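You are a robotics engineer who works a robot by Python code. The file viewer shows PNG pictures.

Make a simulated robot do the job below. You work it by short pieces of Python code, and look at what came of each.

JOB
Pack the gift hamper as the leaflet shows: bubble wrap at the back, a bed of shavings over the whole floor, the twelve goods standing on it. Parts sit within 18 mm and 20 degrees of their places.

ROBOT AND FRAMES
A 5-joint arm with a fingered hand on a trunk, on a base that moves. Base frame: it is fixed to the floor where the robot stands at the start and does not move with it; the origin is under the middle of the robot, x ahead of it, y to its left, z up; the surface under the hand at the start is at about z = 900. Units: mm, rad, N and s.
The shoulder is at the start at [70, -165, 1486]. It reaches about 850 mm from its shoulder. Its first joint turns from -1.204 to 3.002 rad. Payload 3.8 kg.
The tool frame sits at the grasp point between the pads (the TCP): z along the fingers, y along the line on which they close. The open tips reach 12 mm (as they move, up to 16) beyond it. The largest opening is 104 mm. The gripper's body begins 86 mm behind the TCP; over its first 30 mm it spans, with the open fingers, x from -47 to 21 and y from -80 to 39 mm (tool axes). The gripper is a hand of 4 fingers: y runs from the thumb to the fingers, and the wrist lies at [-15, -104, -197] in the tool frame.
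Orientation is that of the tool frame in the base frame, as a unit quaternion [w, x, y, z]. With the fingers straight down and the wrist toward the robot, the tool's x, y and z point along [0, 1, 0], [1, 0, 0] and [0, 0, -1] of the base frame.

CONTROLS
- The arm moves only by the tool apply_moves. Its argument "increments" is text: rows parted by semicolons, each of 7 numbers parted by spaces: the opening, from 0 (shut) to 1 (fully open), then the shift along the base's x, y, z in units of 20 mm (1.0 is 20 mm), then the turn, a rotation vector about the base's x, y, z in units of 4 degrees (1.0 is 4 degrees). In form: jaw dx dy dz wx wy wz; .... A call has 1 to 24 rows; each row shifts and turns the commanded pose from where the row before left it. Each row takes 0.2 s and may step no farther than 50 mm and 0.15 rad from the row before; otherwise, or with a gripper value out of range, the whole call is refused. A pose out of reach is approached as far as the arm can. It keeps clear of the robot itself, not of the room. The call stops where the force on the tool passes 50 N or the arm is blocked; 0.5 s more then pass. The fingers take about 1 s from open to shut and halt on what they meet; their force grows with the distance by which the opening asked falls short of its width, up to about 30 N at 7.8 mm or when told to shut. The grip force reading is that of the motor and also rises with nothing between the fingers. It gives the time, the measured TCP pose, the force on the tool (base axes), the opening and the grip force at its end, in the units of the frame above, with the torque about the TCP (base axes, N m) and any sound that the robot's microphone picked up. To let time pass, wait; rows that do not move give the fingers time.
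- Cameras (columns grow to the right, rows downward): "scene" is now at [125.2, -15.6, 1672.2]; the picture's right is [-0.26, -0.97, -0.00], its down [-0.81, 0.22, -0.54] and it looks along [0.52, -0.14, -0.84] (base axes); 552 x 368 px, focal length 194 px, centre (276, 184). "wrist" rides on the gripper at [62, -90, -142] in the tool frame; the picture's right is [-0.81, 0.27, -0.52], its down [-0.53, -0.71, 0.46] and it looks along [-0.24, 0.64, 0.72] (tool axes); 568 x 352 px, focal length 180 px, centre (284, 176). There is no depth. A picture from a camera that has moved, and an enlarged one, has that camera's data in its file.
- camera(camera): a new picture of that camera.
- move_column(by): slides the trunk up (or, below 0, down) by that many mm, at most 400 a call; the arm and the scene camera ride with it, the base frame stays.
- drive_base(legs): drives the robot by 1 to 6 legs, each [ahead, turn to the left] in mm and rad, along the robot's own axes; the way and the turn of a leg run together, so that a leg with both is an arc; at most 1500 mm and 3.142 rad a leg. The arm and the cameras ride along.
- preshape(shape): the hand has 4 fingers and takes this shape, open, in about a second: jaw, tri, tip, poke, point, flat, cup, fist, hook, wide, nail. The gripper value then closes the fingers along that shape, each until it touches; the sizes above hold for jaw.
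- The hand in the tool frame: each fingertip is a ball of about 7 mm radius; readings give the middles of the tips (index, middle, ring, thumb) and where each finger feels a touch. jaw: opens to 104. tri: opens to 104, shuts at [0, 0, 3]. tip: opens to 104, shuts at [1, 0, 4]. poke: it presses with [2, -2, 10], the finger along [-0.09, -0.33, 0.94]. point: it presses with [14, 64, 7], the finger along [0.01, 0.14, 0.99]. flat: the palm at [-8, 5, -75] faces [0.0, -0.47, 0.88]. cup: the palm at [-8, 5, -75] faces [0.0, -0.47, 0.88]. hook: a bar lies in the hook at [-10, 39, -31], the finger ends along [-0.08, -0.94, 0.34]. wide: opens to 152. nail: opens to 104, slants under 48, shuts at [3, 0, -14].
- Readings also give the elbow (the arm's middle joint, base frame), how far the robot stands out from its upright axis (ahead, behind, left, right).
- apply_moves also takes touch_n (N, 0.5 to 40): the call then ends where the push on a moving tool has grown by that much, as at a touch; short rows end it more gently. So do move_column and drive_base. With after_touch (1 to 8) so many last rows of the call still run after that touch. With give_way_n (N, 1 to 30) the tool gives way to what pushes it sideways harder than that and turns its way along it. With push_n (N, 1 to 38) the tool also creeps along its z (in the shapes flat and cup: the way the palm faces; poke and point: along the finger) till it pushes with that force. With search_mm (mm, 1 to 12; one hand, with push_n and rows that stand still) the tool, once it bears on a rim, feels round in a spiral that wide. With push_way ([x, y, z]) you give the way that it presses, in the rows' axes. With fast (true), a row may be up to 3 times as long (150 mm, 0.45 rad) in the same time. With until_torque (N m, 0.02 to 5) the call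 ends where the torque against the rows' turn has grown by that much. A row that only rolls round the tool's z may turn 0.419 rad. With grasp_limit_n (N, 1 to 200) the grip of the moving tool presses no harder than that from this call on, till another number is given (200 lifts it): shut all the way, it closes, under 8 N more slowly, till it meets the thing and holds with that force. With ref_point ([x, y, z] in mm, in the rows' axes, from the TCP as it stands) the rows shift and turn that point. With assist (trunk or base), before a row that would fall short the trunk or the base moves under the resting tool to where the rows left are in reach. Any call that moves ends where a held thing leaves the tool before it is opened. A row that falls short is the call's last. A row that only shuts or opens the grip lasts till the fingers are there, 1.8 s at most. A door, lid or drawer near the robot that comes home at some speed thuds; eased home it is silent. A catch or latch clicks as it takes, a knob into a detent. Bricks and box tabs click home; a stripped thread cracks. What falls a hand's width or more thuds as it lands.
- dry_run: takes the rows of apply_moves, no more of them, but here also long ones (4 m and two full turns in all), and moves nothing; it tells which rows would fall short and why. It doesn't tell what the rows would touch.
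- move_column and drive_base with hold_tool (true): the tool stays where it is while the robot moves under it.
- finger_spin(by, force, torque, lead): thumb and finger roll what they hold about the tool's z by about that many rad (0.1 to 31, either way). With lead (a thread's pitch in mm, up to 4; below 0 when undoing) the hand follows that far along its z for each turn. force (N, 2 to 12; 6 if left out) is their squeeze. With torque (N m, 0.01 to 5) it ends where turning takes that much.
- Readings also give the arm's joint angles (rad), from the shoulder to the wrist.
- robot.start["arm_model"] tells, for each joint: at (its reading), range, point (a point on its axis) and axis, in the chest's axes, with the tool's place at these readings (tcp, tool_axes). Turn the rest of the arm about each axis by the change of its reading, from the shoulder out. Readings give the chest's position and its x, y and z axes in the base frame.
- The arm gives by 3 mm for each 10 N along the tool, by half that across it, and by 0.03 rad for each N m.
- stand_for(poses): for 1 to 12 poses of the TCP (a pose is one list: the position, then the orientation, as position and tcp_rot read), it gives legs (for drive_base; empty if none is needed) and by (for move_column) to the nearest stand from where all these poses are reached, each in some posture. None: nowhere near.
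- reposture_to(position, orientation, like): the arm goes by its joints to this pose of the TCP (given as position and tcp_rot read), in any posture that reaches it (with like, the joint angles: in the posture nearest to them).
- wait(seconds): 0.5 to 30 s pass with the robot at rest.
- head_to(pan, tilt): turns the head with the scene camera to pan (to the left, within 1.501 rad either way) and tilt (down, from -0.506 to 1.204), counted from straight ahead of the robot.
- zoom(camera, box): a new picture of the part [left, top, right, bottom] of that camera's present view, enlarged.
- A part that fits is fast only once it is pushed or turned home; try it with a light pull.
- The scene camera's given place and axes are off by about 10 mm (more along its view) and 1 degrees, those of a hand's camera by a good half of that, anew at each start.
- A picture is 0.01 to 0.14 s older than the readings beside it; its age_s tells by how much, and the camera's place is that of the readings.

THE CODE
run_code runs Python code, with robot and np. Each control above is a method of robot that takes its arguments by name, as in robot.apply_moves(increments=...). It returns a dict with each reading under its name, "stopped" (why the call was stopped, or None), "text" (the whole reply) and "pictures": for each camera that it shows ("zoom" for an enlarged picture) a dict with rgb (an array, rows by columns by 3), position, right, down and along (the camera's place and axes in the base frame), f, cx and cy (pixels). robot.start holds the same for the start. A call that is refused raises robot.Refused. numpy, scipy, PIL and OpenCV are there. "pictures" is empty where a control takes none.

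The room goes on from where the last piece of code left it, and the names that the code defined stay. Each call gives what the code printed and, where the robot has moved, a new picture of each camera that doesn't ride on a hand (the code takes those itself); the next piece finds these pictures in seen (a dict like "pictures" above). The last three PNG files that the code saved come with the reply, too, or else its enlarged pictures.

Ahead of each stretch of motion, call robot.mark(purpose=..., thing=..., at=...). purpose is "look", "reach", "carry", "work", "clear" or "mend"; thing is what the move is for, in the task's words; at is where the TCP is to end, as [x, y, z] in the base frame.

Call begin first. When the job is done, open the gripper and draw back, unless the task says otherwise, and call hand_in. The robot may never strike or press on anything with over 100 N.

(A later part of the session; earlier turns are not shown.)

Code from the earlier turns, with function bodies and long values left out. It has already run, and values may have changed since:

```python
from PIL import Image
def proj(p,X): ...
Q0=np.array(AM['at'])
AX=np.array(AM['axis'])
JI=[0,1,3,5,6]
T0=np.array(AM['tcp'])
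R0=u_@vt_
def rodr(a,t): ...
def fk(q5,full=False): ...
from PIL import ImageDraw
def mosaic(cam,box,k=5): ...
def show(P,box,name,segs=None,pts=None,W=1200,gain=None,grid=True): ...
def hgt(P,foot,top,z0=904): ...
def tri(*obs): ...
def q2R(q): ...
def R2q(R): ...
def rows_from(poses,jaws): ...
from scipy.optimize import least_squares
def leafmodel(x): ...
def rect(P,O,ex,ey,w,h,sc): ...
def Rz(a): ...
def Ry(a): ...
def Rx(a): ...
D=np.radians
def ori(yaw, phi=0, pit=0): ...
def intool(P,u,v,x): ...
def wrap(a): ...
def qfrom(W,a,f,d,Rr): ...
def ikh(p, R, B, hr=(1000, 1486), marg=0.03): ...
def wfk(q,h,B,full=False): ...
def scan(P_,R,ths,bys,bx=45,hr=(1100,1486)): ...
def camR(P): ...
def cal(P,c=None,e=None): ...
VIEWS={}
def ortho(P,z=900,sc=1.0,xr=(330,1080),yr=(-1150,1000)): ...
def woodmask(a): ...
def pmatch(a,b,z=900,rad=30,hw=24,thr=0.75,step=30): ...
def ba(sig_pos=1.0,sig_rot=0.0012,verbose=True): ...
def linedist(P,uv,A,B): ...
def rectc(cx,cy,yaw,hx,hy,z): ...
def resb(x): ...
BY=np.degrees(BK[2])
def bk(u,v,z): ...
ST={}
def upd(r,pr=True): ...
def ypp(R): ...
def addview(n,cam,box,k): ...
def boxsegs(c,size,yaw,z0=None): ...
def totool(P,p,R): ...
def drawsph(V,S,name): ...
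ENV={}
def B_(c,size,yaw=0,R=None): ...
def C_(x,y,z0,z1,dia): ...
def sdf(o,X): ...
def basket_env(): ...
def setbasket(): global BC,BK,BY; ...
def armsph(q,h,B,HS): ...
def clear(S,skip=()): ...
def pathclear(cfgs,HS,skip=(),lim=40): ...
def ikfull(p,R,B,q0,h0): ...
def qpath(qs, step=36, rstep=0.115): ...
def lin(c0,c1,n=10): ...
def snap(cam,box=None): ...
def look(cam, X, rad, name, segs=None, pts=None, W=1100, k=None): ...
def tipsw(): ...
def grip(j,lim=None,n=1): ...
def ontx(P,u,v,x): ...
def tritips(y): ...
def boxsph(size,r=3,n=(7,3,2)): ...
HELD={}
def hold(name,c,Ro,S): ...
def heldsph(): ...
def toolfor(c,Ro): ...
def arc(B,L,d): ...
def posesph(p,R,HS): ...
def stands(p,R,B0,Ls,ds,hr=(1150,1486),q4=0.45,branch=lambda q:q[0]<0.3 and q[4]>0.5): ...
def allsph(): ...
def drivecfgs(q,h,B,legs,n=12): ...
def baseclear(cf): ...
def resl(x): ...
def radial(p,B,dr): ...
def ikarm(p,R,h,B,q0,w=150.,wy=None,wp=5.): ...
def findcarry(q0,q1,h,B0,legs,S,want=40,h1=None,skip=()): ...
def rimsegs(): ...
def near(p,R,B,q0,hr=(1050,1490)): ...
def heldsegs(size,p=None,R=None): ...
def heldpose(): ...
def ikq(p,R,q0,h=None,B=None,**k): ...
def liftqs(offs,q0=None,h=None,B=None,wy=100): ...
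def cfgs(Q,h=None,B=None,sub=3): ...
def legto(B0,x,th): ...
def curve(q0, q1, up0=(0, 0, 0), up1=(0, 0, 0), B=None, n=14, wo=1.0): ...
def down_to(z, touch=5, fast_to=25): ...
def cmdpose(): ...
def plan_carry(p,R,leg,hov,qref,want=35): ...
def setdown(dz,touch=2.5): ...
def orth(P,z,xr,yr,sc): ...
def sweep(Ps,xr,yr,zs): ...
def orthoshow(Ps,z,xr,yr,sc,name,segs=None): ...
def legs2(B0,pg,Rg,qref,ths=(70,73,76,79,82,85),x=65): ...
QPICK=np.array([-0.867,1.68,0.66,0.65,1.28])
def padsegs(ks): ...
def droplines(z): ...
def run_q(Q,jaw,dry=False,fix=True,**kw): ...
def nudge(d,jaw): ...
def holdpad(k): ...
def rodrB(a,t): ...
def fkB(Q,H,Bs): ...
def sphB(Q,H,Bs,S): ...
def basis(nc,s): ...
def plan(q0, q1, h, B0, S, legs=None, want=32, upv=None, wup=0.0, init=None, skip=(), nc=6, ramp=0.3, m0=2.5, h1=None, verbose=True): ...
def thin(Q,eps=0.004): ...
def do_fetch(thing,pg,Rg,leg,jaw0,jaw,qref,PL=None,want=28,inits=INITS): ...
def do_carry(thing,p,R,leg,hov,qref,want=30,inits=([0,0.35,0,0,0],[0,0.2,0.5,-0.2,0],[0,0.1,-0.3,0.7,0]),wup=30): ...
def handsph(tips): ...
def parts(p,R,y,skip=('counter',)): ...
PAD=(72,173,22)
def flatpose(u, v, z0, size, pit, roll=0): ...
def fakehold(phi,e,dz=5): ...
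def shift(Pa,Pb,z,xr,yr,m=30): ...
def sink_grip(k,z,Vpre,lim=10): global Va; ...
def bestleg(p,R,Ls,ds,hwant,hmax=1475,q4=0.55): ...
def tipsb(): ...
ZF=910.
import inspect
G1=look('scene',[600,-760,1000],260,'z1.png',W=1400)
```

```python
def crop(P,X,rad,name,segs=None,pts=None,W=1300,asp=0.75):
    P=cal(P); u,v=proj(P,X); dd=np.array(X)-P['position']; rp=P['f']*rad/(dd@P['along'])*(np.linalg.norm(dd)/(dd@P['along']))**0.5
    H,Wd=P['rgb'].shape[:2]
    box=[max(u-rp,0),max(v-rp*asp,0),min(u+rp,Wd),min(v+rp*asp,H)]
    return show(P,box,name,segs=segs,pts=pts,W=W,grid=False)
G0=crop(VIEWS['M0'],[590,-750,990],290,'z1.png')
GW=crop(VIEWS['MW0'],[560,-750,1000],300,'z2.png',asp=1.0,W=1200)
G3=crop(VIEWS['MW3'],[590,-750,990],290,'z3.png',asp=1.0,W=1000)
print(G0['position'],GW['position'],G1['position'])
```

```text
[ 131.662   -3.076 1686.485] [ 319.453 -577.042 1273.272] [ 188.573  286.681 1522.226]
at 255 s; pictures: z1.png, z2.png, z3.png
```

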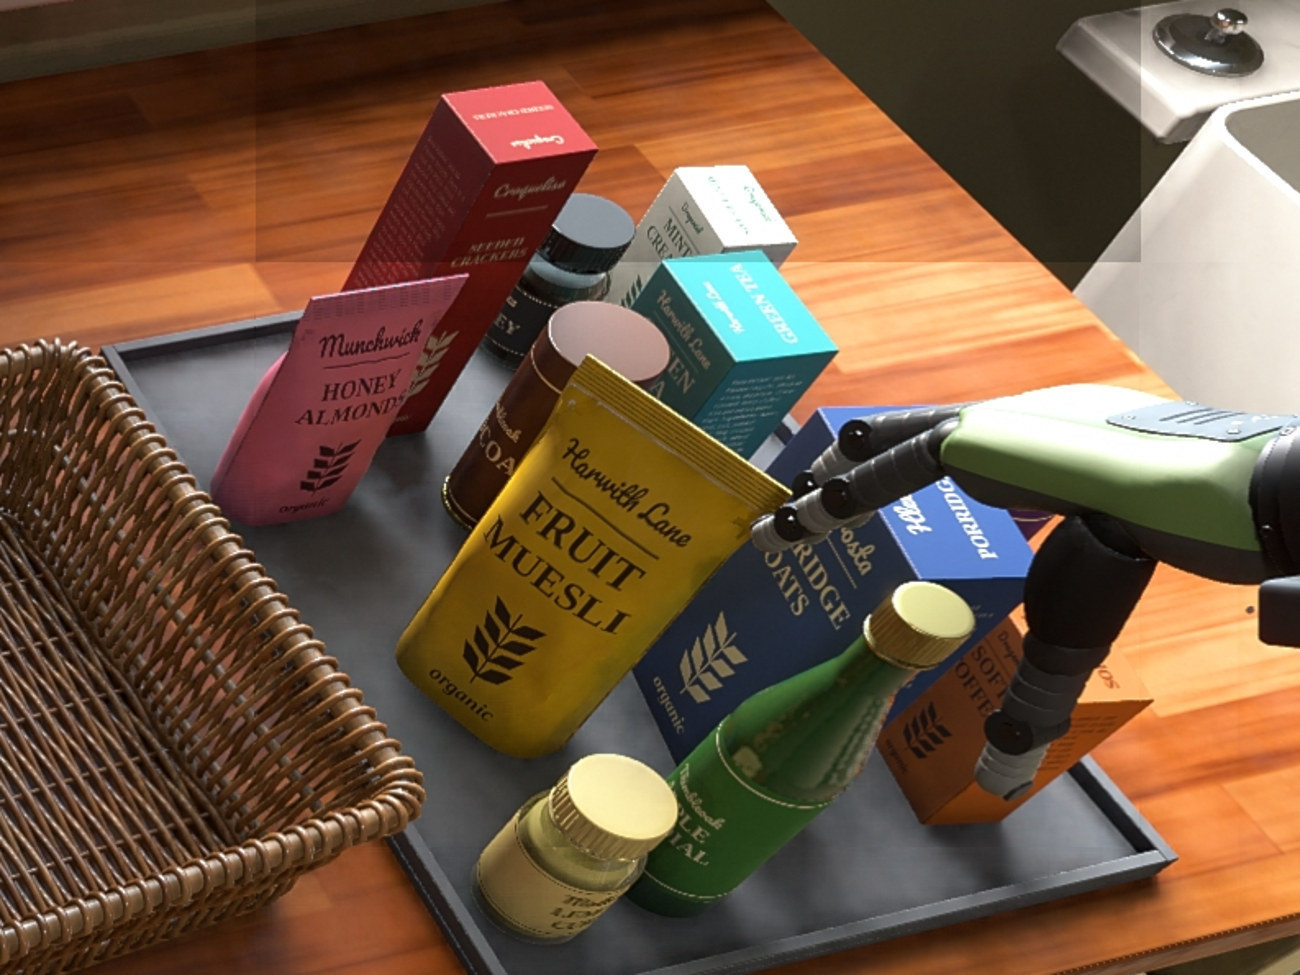

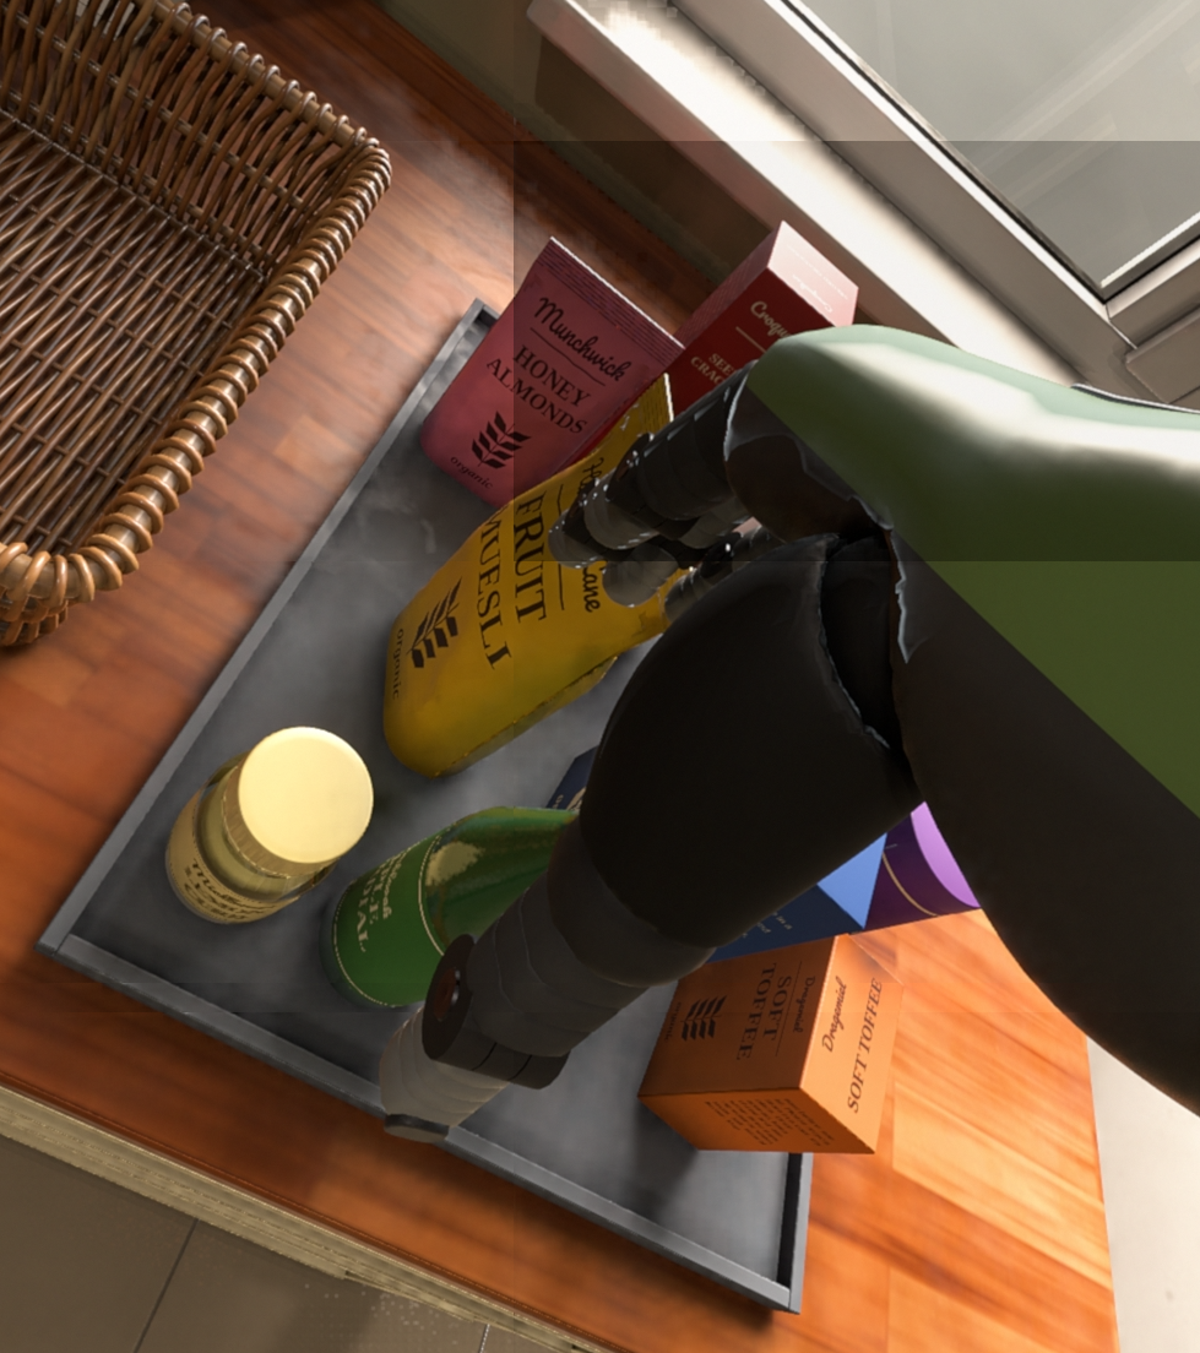

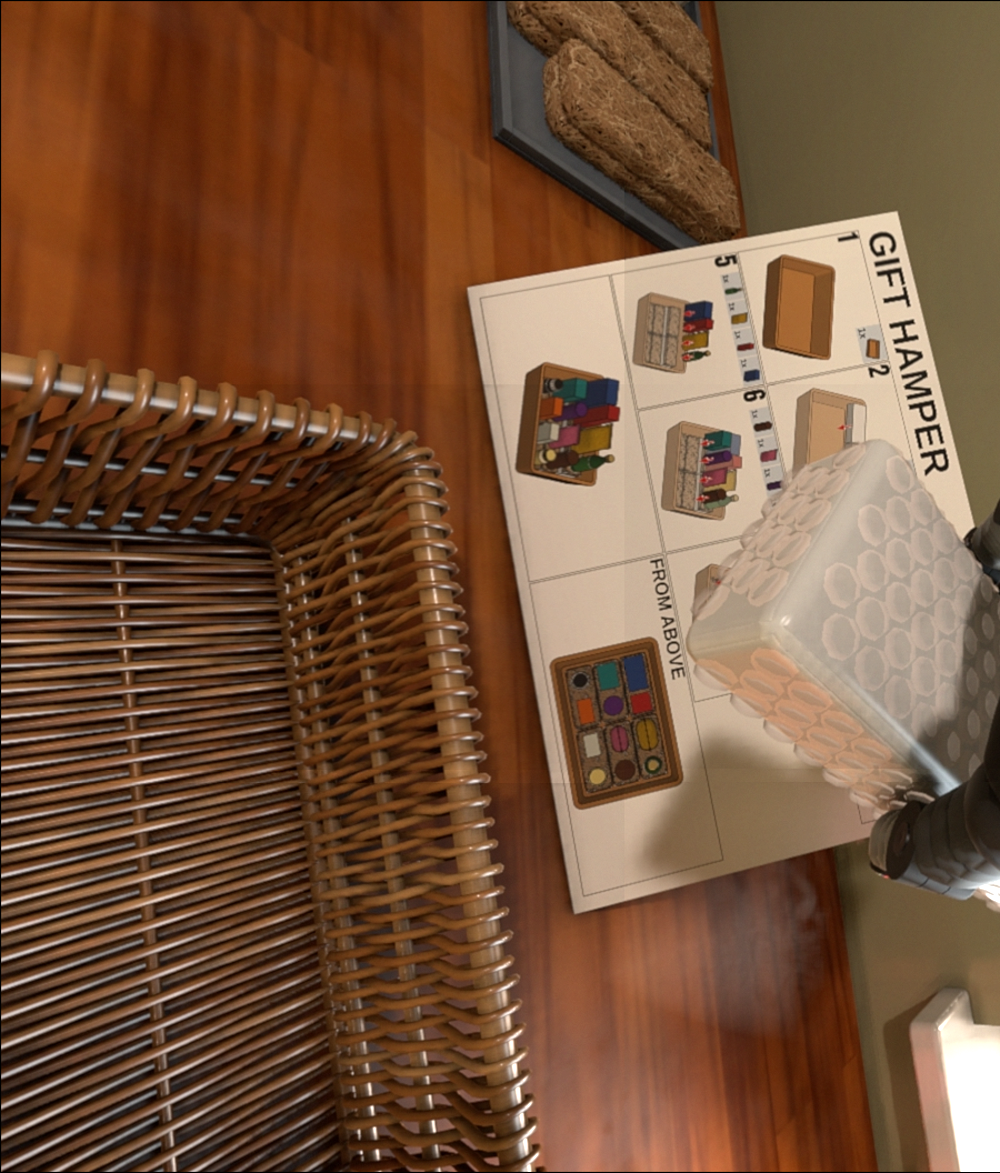

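```python
PT={'red_bl':[(G0,(442,95)),(G1,(361,213)),(GW,(783,221))],'red_br':[(G0,(541,81)),(G1,(429,185)),(GW,(857,288))],'red_fr':[(G0,(598,150)),(G1,(518,215))],'red_fl':[(G0,(497,163)),(G1,(448,246)),(GW,(768,266))],
'pink_l':[(G0,(312,297)),(G1,(360,406)),(GW,(552,238))],'pink_r':[(G0,(468,274)),(G1,(468,355)),(GW,(685,346))],
'yel_l':[(G0,(589,354)),(G1,(650,347)),(GW,(666,374))],'yel_r':[(G0,(792,491)),(G1,(895,388))],
'blue_pp':[(G0,(818,408)),(G1,(832,350))],'blue_mp':[(G0,(922,578)),(G1,(1022,432))],'blue_mm':[(G1,(1097,404)),(GW,(864,928))],
'teal_pp':[(G0,(664,260)),(G1,(590,321))],'teal_pm':[(G0,(762,251)),(G1,(654,295))],'teal_mm':[(G0,(837,351)),(G1,(772,343))],
'white_pp':[(G0,(677,168)),(G1,(518,279))],'white_pm':[(G0,(746,165)),(G1,(566,263))],
'or_mm':[(G0,(1153,700)),(G1,(1187,513)),(GW,(875,1152))],'or_mp':[(G1,(1140,535)),(GW,(801,1088))],'or_b':[(G0,(922,824)),(GW,(639,1097))],
'cap':[(G0,(933,611)),(G1,(1079,419))],'yjar':[(G0,(623,797)),(GW,(306,795))],'brown':[(G0,(609,345)),(G1,(592,386))],'black':[(G0,(590,223)),(G1,(497,335))],
'tray_mp':[(G0,(1178,858)),(G1,(1245,667)),(GW,(797,1313))],'tray_pp':[(G0,(102,347)),(GW,(478,297))]}
X_={}
for k,o in PT.items():
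    X,e=tri(*o); X_[k]=X; print(k,X.round(1),e)
```

```text
red_bl [ 772.1 -693.3 1095.4] [0.3, 0.5, 0.4]
red_br [ 768.1 -745.5 1095.9] [0.3, 0.1, 0.1]
red_fr [ 715.3 -742.  1096.2] [0.3, 0.3]
red_fl [ 720.3 -690.  1095.5] [0.9, 1.1, 0.8]
pink_l [ 700.  -600.9 1051.1] [0.3, 0.3, 0.1]
pink_r [ 693.9 -681.3 1052.3] [0.1, 0.4, 0.4]
yel_l [ 596.3 -656.8 1095.8] [0.8, 0.9, 0.6]
yel_r [ 502.3 -690.3 1097. ] [0.8, 0.8]
blue_pp [ 556.9 -760.5 1073.6] [0.3, 0.3]
blue_mp [ 459.7 -735.3 1076.4] [0.7, 0.7]
blue_mm [ 448.5 -788.8 1074.8] [0.2, 0.2]
teal_pp [ 696.4 -806.5 1029.9] [0.4, 0.4]
teal_pm [ 689.1 -858.3 1030.2] [0.1, 0.1]
teal_mm [ 617.7 -848.2 1030.1] [0.2, 0.2]
white_pp [ 786.5 -897.2  998.4] [0.2, 0.2]
white_pm [ 778.4 -934.8  999. ] [0.0, 0.0]
or_mm [ 413.1 -874.5 1003.6] [0.1, 0.1, 0.1]
or_mp [ 420.3 -834.9 1004.8] [0.6, 0.6]
or_b [ 420.9 -836.   905.4] [0.1, 0.1]
cap [ 428.7 -691.4 1107.4] [0.2, 0.2]
yjar [ 434.  -625.1  994.4] [0.2, 0.2]
brown [ 659.8 -753.5 1022.2] [2.3, 2.3]
black [ 753.7 -819.3 1001.8] [2.3, 2.3]
tray_mp [ 368.7 -927.7  916.2] [0.5, 0.3, 0.4]
tray_pp [ 815.9 -591.7  916.4] [0.3, 0.3]
at 255 s; pictures: none, as the robot has not moved
```

```python
ZT=905.5
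# kind, x,y, yaw of the u axis (away from the label), size u,v,h
GD={'bottle':dict(k='lathe',c=[428.7,-691.4],yaw=0,prof=[(0,25),(108,25),(135,20),(160,13.5),(184,12),(184,14.5),(202,14.5)]),
'yellow':dict(k='pouch',c=[549.3,-673.6],yaw=-70.4,s=[53,87,191],top=100),
'red':dict(k='box',c=[743.9,-717.7],yaw=-4,s=[52.5,52.5,190]),
'blue':dict(k='box',c=[502.7,-774.7],yaw=-103.5,s=[53,98,169]),
'brown':dict(k='lathe',c=[659.8,-753.5],yaw=0,prof=[(0,26.5),(117,26.5)]),
'pink':dict(k='pouch',c=[697,-641.1],yaw=-4.3,s=[45,72,146],top=81),
'purple':dict(k='lathe',c=[548,-860],yaw=0,prof=[(0,26.5),(135,26.5)]),
'teal':dict(k='box',c=[657,-827.4],yaw=-98,s=[52.5,72,124.5]),
'yjar':dict(k='lathe',c=[434,-625.1],yaw=0,prof=[(0,24),(62,24),(72,19),(74,21),(89,21)]),
'white':dict(k='box',c=[752,-909.5],yaw=-102,s=[38.5,62,93]),
'orange':dict(k='box',c=[450.2,-860.6],yaw=-100,s=[39,68,98.5]),
'black':dict(k='lathe',c=[753.7,-819.3],yaw=0,prof=[(0,24),(66,24),(76,18),(79,20),(95,20)])}
def pouchsec(g,t):
    # half thickness and half width at the height fraction t
    a=g['s'][0]/2*np.interp(t,[0,0.05,0.2,0.4,0.6,0.8,0.92,1],[0.85,0.97,1,0.92,0.72,0.38,0.06,0.04]); b=np.interp(t,[0,0.3,0.9,1],[g['s'][1]/2,g['s'][1]/2,g['top']/2,g['top']/2]); return a,b
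def locsegs(g):
    if g['k']=='box': return boxsegs([0,0,g['s'][2]/2],g['s'],0)
    th=np.linspace(0,2*np.pi,33)
    if g['k']=='lathe': return [np.c_[r*np.cos(th),r*np.sin(th),np.full(33,z)] for z,r in g['prof']]
    o=[]
    for t in (0,0.2,0.4,0.6,0.8,1):
        a,b=pouchsec(g,t); o.append(np.c_[a*np.cos(th),b*np.sin(th),np.full(33,t*g['s'][2])])
    return o
def gsegs(n,c=None,Ro=None):
    g=GD[n]; c=np.r_[g['c'],g.get('z',ZT)] if c is None else c; Ro=Rz(D(g['yaw'])) if Ro is None else Ro
    return [np.array(s,float)@Ro.T+c for s in locsegs(g)]
def allg(names=None): return [s for n in (names or GD) for s in gsegs(n)]
def over(V,name,segs,pts=None,box=None,W=None):
    H,Wd=V['rgb'].shape[:2]; return show(V,box or [0,0,Wd,H],name,segs=segs,pts=pts,W=W or Wd,grid=False,gain=1)
over(G0,'z1.png',allg()); over(G1,'z2.png',allg()); over(GW,'z3.png',allg());
```

```text
at 255 s; pictures: z1.png, z2.png, z3.png
```

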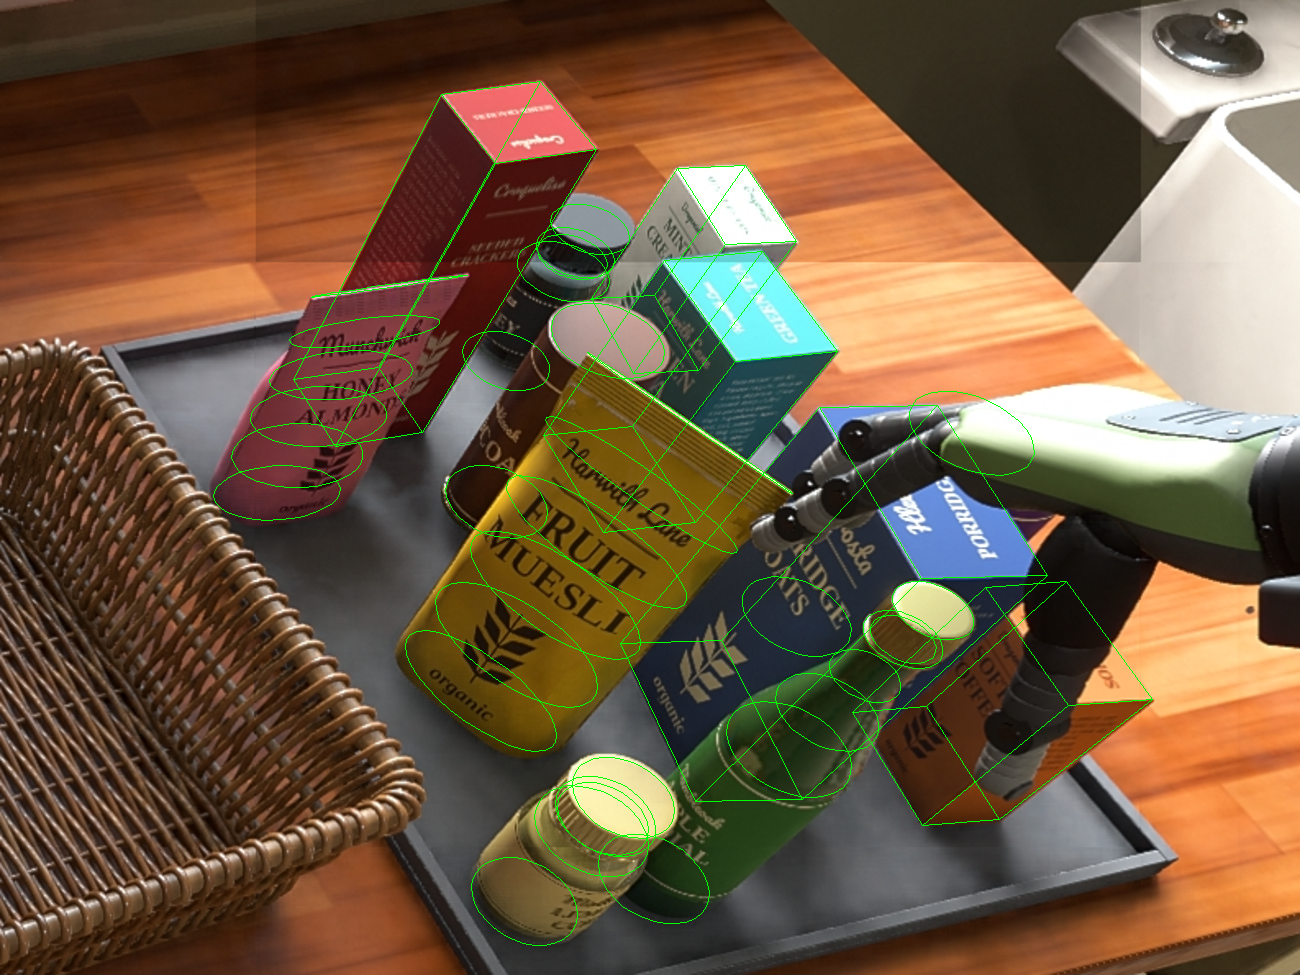

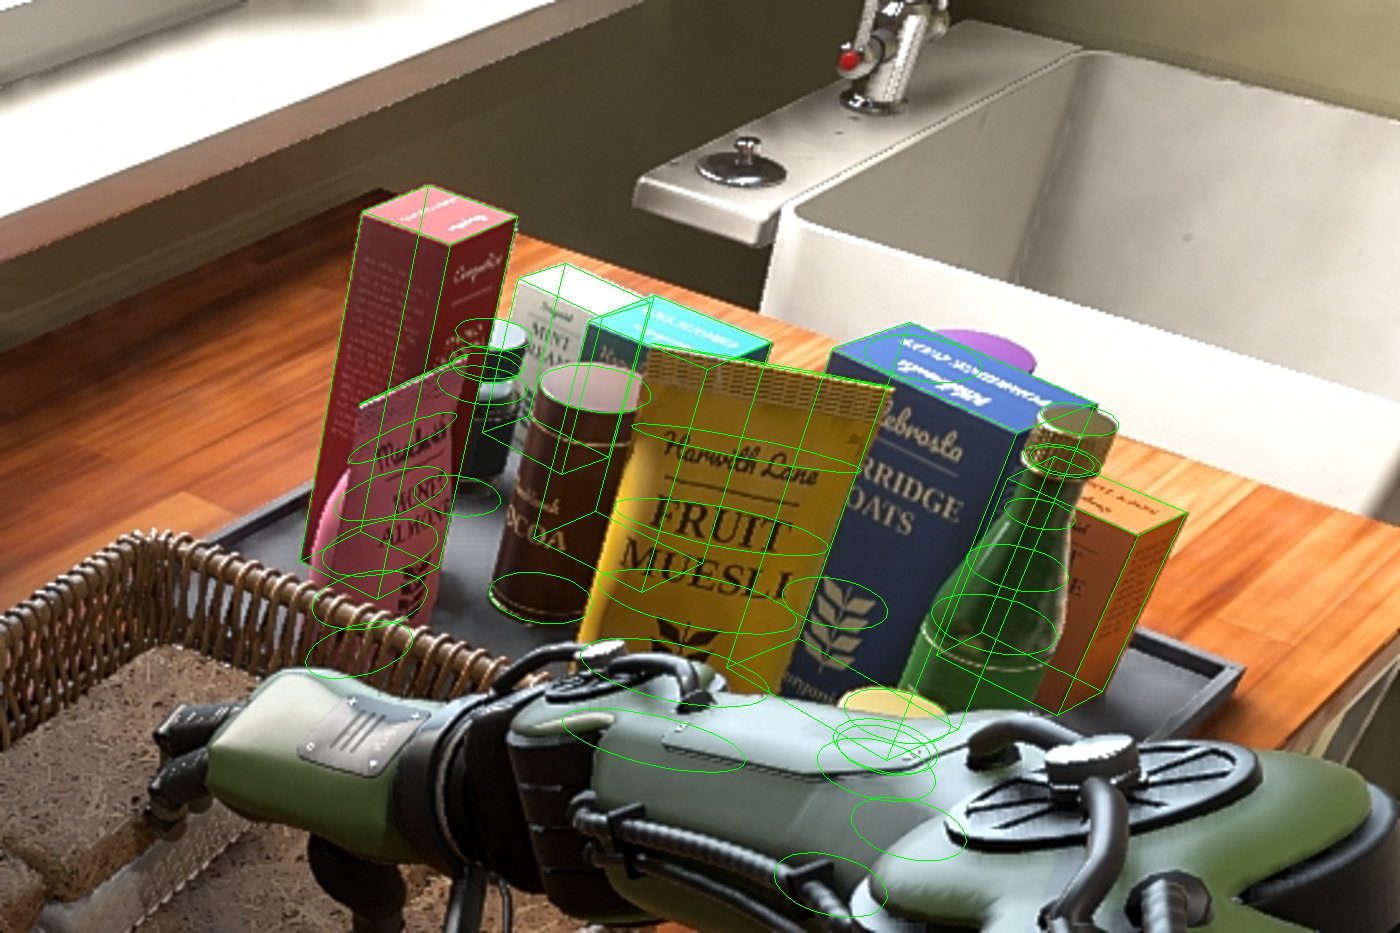

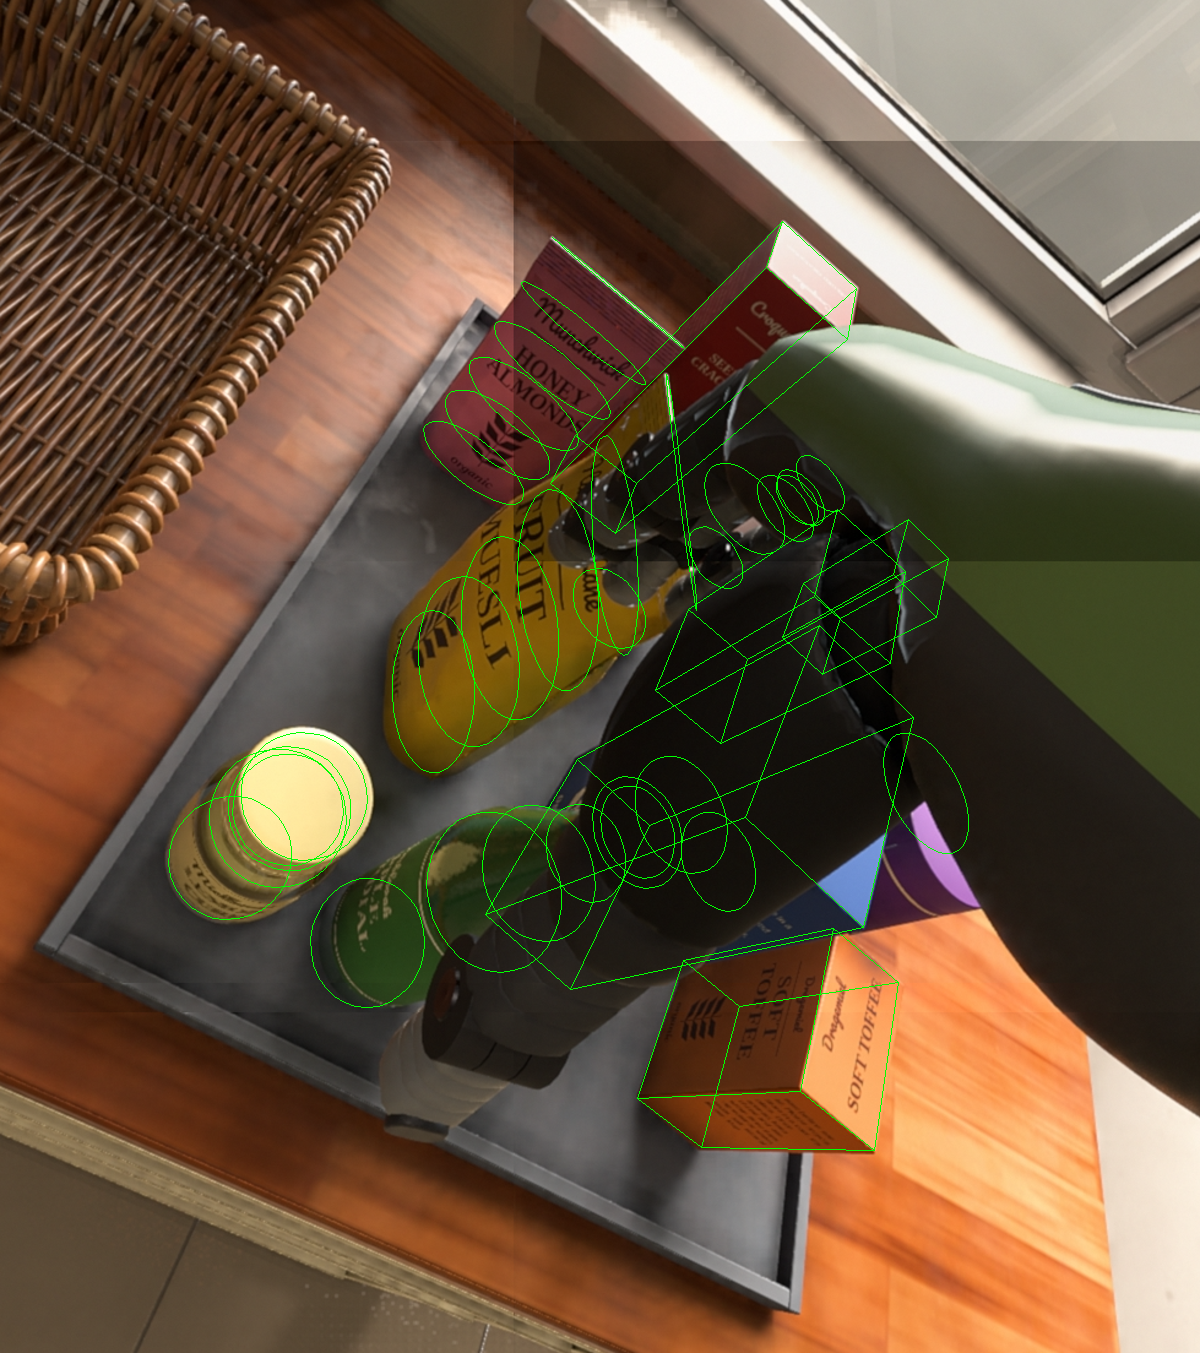

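```python
np.set_printoptions(suppress=True,precision=2,linewidth=160)
H=handsph(tritips(33.5)); print(len(H)); print(H.round(0).tolist())
for n,L in ENV.items(): print(n,len(L),[ (o[0],np.round(o[1]).tolist(),np.round(o[2]).tolist()) for o in L][:3])
print(robot.start['text'][:3000])
```

```text
67
[[8.0, 34.0, 4.0, 7.0], [8.0, 36.0, -1.0, 7.0], [8.0, 38.0, -6.0, 8.0], [8.0, 41.0, -11.0, 8.0], [8.0, 42.0, -19.0, 8.0], [8.0, 44.0, -27.0, 9.0], [8.0, 45.0, -35.0, 10.0], [8.0, 38.0, -49.0, 10.0], [7.0, 32.0, -64.0, 10.0], [7.0, 25.0, -78.0, 11.0], [-9.0, 34.0, 4.0, 7.0], [-9.0, 38.0, -2.0, 7.0], [-9.0, 42.0, -7.0, 8.0], [-9.0, 46.0, -13.0, 8.0], [-10.0, 49.0, -21.0, 8.0], [-10.0, 52.0, -30.0, 9.0], [-10.0, 55.0, -38.0, 10.0], [-11.0, 46.0, -52.0, 10.0], [-11.0, 37.0, -67.0, 10.0], [-12.0, 28.0, -81.0, 11.0], [-25.0, -8.0, -55.0, 7.0], [-25.0, -2.0, -50.0, 7.0], [-25.0, 4.0, -45.0, 8.0], [-26.0, 9.0, -40.0, 8.0], [-26.0, 14.0, -37.0, 8.0], [-26.0, 19.0, -34.0, 9.0], [-27.0, 25.0, -31.0, 10.0], [-28.0, 24.0, -47.0, 10.0], [-29.0, 24.0, -62.0, 10.0], [-30.0, 24.0, -78.0, 11.0], [0.0, -32.0, 3.0, 8.0], [0.0, -35.0, -4.0, 9.0], [0.0, -38.0, -11.0, 10.0], [0.0, -40.0, -18.0, 10.0], [1.0, -42.0, -28.0, 11.0], [1.0, -43.0, -38.0, 11.0], [1.0, -44.0, -47.0, 12.0], [1.0, -39.0, -53.0, 13.0], [1.0, -34.0, -60.0, 15.0], [2.0, -29.0, -66.0, 17.0], [2.0, -26.0, -72.0, 17.0], [2.0, -23.0, -79.0, 16.0], [2.0, -20.0, -85.0, 16.0], [3.0, -38.0, 9.0, 2.0], [-3.0, -38.0, 9.0, 2.0], [5.0, 18.0, -84.0, 15.0], [4.0, 3.0, -98.0, 18.0], [2.0, -12.0, -112.0, 20.0], [-1.0, -31.0, -120.0, 23.0], [-4.0, -50.0, -128.0, 26.0], [-12.0, 18.0, -84.0, 15.0], [-12.0, 3.0, -98.0, 18.0], [-12.0, -12.0, -112.0, 20.0], [-13.0, -31.0, -120.0, 23.0], [-13.0, -50.0, -128.0, 26.0], [-29.0, 18.0, -84.0, 15.0], [-28.0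, 3.0, -98.0, 18.0], [-27.0, -12.0, -112.0, 20.0], [-24.0, -31.0, -120.0, 23.0], [-22.0, -50.0, -128.0, 26.0], [-15.0, -58.0, -138.0, 34.0], [-15.0, -69.0, -152.0, 36.0], [-15.0, -80.0, -165.0, 38.0], [-15.0, -92.0, -181.0, 41.0], [-15.0, -104.0, -197.0, 44.0], [64.0, -96.0, -150.0, 13.0], [66.0, -104.0, -160.0, 16.0]]
basket 8 [('box', [718.0, -303.0, 953.0], [3.0, 215.0, 48.0]), ('box', [730.0, -302.0, 1000.0], [7.0, 215.0, 7.0]), ('box', [567.0, -115.0, 953.0], [3.0, 150.0, 48.0])]
floor 1 [('box', [583.0, -314.0, 906.0], [122.0, 185.0, 4.0])]
counter 1 [('box', [720.0, -100.0, 450.0], [372.0, 1100.0, 450.0])]
wall 2 [('box', [1190.0, 0.0, 1000.0], [100.0, 2500.0, 1000.0]), ('box', [0.0, 1090.0, 1000.0], [1500.0, 100.0, 1000.0])]
leaflet 1 [('box', [882.0, -123.0, 1033.0], [4.0, 213.0, 154.0])]
sill 1 [('box', [1040.0, -900.0, 1080.0], [60.0, 600.0, 25.0])]
basket2 1 [('box', [560.0, 800.0, 945.0], [120.0, 170.0, 45.0])]
jam 1 [('cyl', [800.0, 900.0, 960.0], 35.0)]
stapler 1 [('box', [890.0, 770.0, 930.0], [90.0, 30.0, 30.0])]
goods 1 [('box', [590.0, -760.0, 1005.0], [210.0, 175.0, 105.0])]
b1 1 [('box', [669.0, -400.0, 930.0], [35.0, 85.0, 20.0])]
b2 1 [('box', [656.0, -222.0, 930.0], [35.0, 85.0, 20.0])]
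p2 1 [('box', [659.0, -222.0, 960.0], [36.0, 86.0, 11.0])]
p1 1 [('box', [672.0, -402.0, 960.0], [36.0, 86.0, 11.0])]
f1 1 [('box', [503.0, -411.0, 921.0], [36.0, 86.0, 11.0])]
f2 1 [('box', [491.0, -233.0, 921.0], [36.0, 86.0, 11.0])]
m2 1 [('box', [572.0, -227.0, 921.0], [36.0, 86.0, 11.0])]
m1 1 [('box', [585.0, -405.0, 921.0], [36.0, 86.0, 11.0])]
time_s: 0.0
position: [408.6, -639.8, 1130.9]
tcp_rot: [0.002, 0.708, 0.707, -0.001]
force: [0.5, -0.2, -0.6]
torque: [0.02, -0.02, 0.0]
finger_gap: 103.3
finger_force: 0.0
shape: jaw
fingertips: [[6.6, 57.6, 3.3], [-10.9, 59.1, 3.9], [-27.6, 60.0, -0.1], [0.0, -59.1, 1.4]]
joint angles: [-0.925, 1.756, 0.0, 1.086, 0.0, 0.483, 1.756]
elbow: [137.1, -498.9, 1499.9]
trunk travel left (down, up): [-938.0, 2.0]
robot x, y, heading: [3.2, 9.1, -0.004]
stands out: [484.0, 272.0, 309.0, 709.0]
chest position: [-0.1, 4.6, 1486.0]
chest axes: [[1.0, -0.0002, 0.0], [0.0002, 1.0, 0.0003], [0.0, -0.0003, 1.0]]
head pan, tilt: [-0.262, 1.0]
at 255 s; pictures: none, as the robot has not moved
```

```python
import types
def names(co):
    s=set(co.co_names)
    for c in co.co_consts:
        if isinstance(c,types.CodeType): s|=names(c)
    return s
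mine={'PT','G0','G1','GW','G3','G1w','GD','ZT','X_','H','crop','over','gsegs','allg','locsegs','pouchsec','f','k','o','X','e','L','n','v'}
for k_,f_ in list(globals().items()):
    if isinstance(f_,types.FunctionType) and f_.__globals__ is globals():
        u_=names(f_.__code__)&mine
        if u_: print(k_,u_)
print(robot.start['arm_model'])
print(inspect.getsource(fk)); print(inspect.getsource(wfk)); print(AX,Q0,T0,R0,JI)
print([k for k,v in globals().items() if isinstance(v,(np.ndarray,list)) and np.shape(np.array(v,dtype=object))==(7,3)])
```

```text
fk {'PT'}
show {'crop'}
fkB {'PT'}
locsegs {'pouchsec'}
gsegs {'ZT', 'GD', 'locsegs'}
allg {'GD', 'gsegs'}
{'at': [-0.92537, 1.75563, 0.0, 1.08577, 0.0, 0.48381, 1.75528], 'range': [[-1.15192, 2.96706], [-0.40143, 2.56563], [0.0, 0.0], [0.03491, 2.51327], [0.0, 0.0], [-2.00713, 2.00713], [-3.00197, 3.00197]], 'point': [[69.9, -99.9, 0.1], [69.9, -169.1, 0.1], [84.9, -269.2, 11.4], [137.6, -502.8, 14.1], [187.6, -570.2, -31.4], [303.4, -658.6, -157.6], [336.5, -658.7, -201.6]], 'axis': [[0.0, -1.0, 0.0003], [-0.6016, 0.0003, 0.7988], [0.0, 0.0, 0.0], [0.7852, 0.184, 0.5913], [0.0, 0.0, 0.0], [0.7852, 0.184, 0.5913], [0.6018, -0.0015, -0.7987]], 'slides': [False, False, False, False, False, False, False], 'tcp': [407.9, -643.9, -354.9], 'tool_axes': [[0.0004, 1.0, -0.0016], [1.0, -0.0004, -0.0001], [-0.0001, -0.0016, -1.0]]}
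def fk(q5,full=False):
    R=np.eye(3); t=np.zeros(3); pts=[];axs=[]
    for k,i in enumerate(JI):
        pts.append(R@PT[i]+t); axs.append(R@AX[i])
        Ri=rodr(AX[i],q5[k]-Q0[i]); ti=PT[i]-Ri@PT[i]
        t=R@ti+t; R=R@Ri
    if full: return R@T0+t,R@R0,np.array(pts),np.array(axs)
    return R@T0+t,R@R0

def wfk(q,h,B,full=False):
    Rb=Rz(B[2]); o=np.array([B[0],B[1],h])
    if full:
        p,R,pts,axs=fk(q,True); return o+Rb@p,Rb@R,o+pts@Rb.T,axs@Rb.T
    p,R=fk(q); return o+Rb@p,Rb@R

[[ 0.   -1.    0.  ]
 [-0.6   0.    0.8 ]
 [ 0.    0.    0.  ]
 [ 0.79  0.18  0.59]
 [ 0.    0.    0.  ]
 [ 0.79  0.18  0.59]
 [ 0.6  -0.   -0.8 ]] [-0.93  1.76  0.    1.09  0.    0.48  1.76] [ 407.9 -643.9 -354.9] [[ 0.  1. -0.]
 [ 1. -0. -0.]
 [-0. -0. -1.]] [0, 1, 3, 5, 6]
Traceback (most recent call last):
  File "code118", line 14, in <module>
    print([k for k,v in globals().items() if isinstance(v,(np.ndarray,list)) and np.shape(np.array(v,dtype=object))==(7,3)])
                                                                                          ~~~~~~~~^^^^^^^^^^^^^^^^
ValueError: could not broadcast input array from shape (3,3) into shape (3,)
at 255 s; pictures: none, as the robot has not moved
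```

```python
OBS=PT
PT=np.array(robot.start['arm_model']['point'],float)
pm,Rm=wfk(ST['q'],ST['h'],ST['B']); print('fkerr',ST['p']-pm)
# collision models of the goods
def genv(n,c=None,yaw=None):
    g=GD[n]; c=np.r_[g['c'],g.get('z',ZT)] if c is None else np.array(c,float); yaw=g['yaw'] if yaw is None else yaw
    if g['k']=='box': return [B_(c+[0,0,g['s'][2]/2],g['s'],yaw)]
    if g['k']=='lathe':
        return [C_(c[0],c[1],c[2]+z0,c[2]+z1,2*(0.7*max(r0,r1)+0.3*min(r0,r1))) for (z0,r0),(z1,r1) in zip(g['prof'][:-1],g['prof'][1:]) if z1>z0]
    o=[]; ts=[0,0.5,0.68,0.82,0.92,1]
    for t0,t1 in zip(ts[:-1],ts[1:]):
        a=max(pouchsec(g,t0+0.3*(t1-t0))[0],1.5); b=pouchsec(g,t1)[1]
        o.append(B_(c+[0,0,(t0+t1)/2*g['s'][2]],[2*a,2*b,(t1-t0)*g['s'][2]],yaw))
    return o
def gheight(n): g=GD[n]; return g['prof'][-1][0] if g['k']=='lathe' else g['s'][2]
def gsph(n):
    # spheres about the foot's middle
    g=GD[n]; Ht=gheight(n); S=[]
    if g['k']=='box':
        S=boxsph(g['s'],3,(2,3,5)); S[:,2]+=Ht/2; return S
    if g['k']=='lathe':
        zs,rs=np.array(g['prof']).T; r0=rs[0]
        for a in np.arange(8)*np.pi/4: S.append([(r0-3)*np.cos(a),(r0-3)*np.sin(a),3,3])
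        for z in np.arange(r0*0.8,Ht-8,18): r=np.interp(z,zs,rs); S.append([0,0,min(z,Ht-r*0.6),r])
        return np.array(S)
    for t in (0.02,0.25,0.5,0.75,0.98):
        a,b=pouchsec(g,t)
        for x,y in ((1,0),(-1,0),(0,1),(0,-1),(.75,.75),(.75,-.75),(-.75,.75),(-.75,-.75)): S.append([x*max(a-3,0),y*(b-3),t*Ht,3])
    return np.array(S)
# purple tube: fit to its rim in two views
def fitrim(obs,c0,r):
    th=np.linspace(0,2*np.pi,721)
    def res(c):
        C=np.c_[c[0]+r*np.cos(th),c[1]+r*np.sin(th),np.full(len(th),c[2])]; o=[]
        for P,uvs in obs:
            U=proj(P,C)
            o+=[np.linalg.norm(U-uv,axis=1).min() for uv in uvs]
        return o
    s=least_squares(res,c0,diff_step=1e-3); return s.x,np.round(s.fun,1)
print(fitrim([(G1,[(940,330),(965,329),(1000,336),(1028,349),(1037,362),(1033,373)]),(GW,[(912,812),(917,840),(935,875),(960,900),(977,907)])],[527,-872,1050],26.5))
print(fitrim([(G0,[(580,194),(610,199),(630,214),(635,232),(620,249),(590,250),(565,238),(552,222)]),(G1,[(495,320),(515,326),(526,338),(515,349),(495,351)])],[754,-819,1003],20.5))
```

```text
fkerr [-1.08  0.36 -0.85]
(array([ 527.85, -870.85, 1046.26]), array([1.3, 1.4, 0.7, 0.7, 0.6, 2.8, 0.5, 0. , 1.2, 1.7, 0.9]))
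(array([ 764.18, -833.01,  992.95]), array([4. , 5.1, 4. , 1.2, 2. , 3.4, 3.1, 3.3, 0.4, 0.2, 0.3, 1. , 0.7]))
at 255 s; pictures: none, as the robot has not moved
```

```python
import time
GD['purple'].update(c=[527.9,-870.9],prof=[(0,26.5),(141,26.5)]); GD['black'].update(c=[760,-828],prof=[(0,24),(62,24),(72,18),(75,20.5),(91,20.5)])
ENV.pop('goods',None)
for n in GD: ENV[n]=genv(n)
t0=time.time()
cols=[]
yaws=[-90,-60,-30,0,30,60,90]; phis=[0,25]
im=Image.new('RGB',(len(yaws)*230,len(phis)*330),'white'); d=ImageDraw.Draw(im)
for j,ph in enumerate(phis):
  for i,yw in enumerate(yaws):
    R=ori(yw,ph,0); ox,oy=i*230+70,j*330+270
    d.text((i*230+5,j*330+5),'yaw %d phi %d'%(yw,ph),fill='black'); d.ellipse([ox-56,oy-56,ox+56,oy+56],outline='gray')
    for x in range(0,951,50):
        for y in range(-800,351,50):
            s=[a for a in ikh([x,y,1100],R,(0,0,0),(1200,1486),0.1) if a[0][2]>0.35]
            px,py=ox-y*0.2,oy-x*0.2
            if s:
                q,h=min(s,key=lambda a:np.linalg.norm(a[0]-QPICK)); t=(h-1200)/286
                col=(int(255*t),0,int(255*(1-t))) if q[0]<0.3 and q[4]>0.5 else (0,160,0)
                d.rectangle([px-4,py-4,px+4,py+4],fill=col)
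            else: d.point((px,py),fill='gray')
im.save('z1.png'); print(time.time()-t0)
```

```text
11.422306776046753
at 255 s; pictures: z1.png
```

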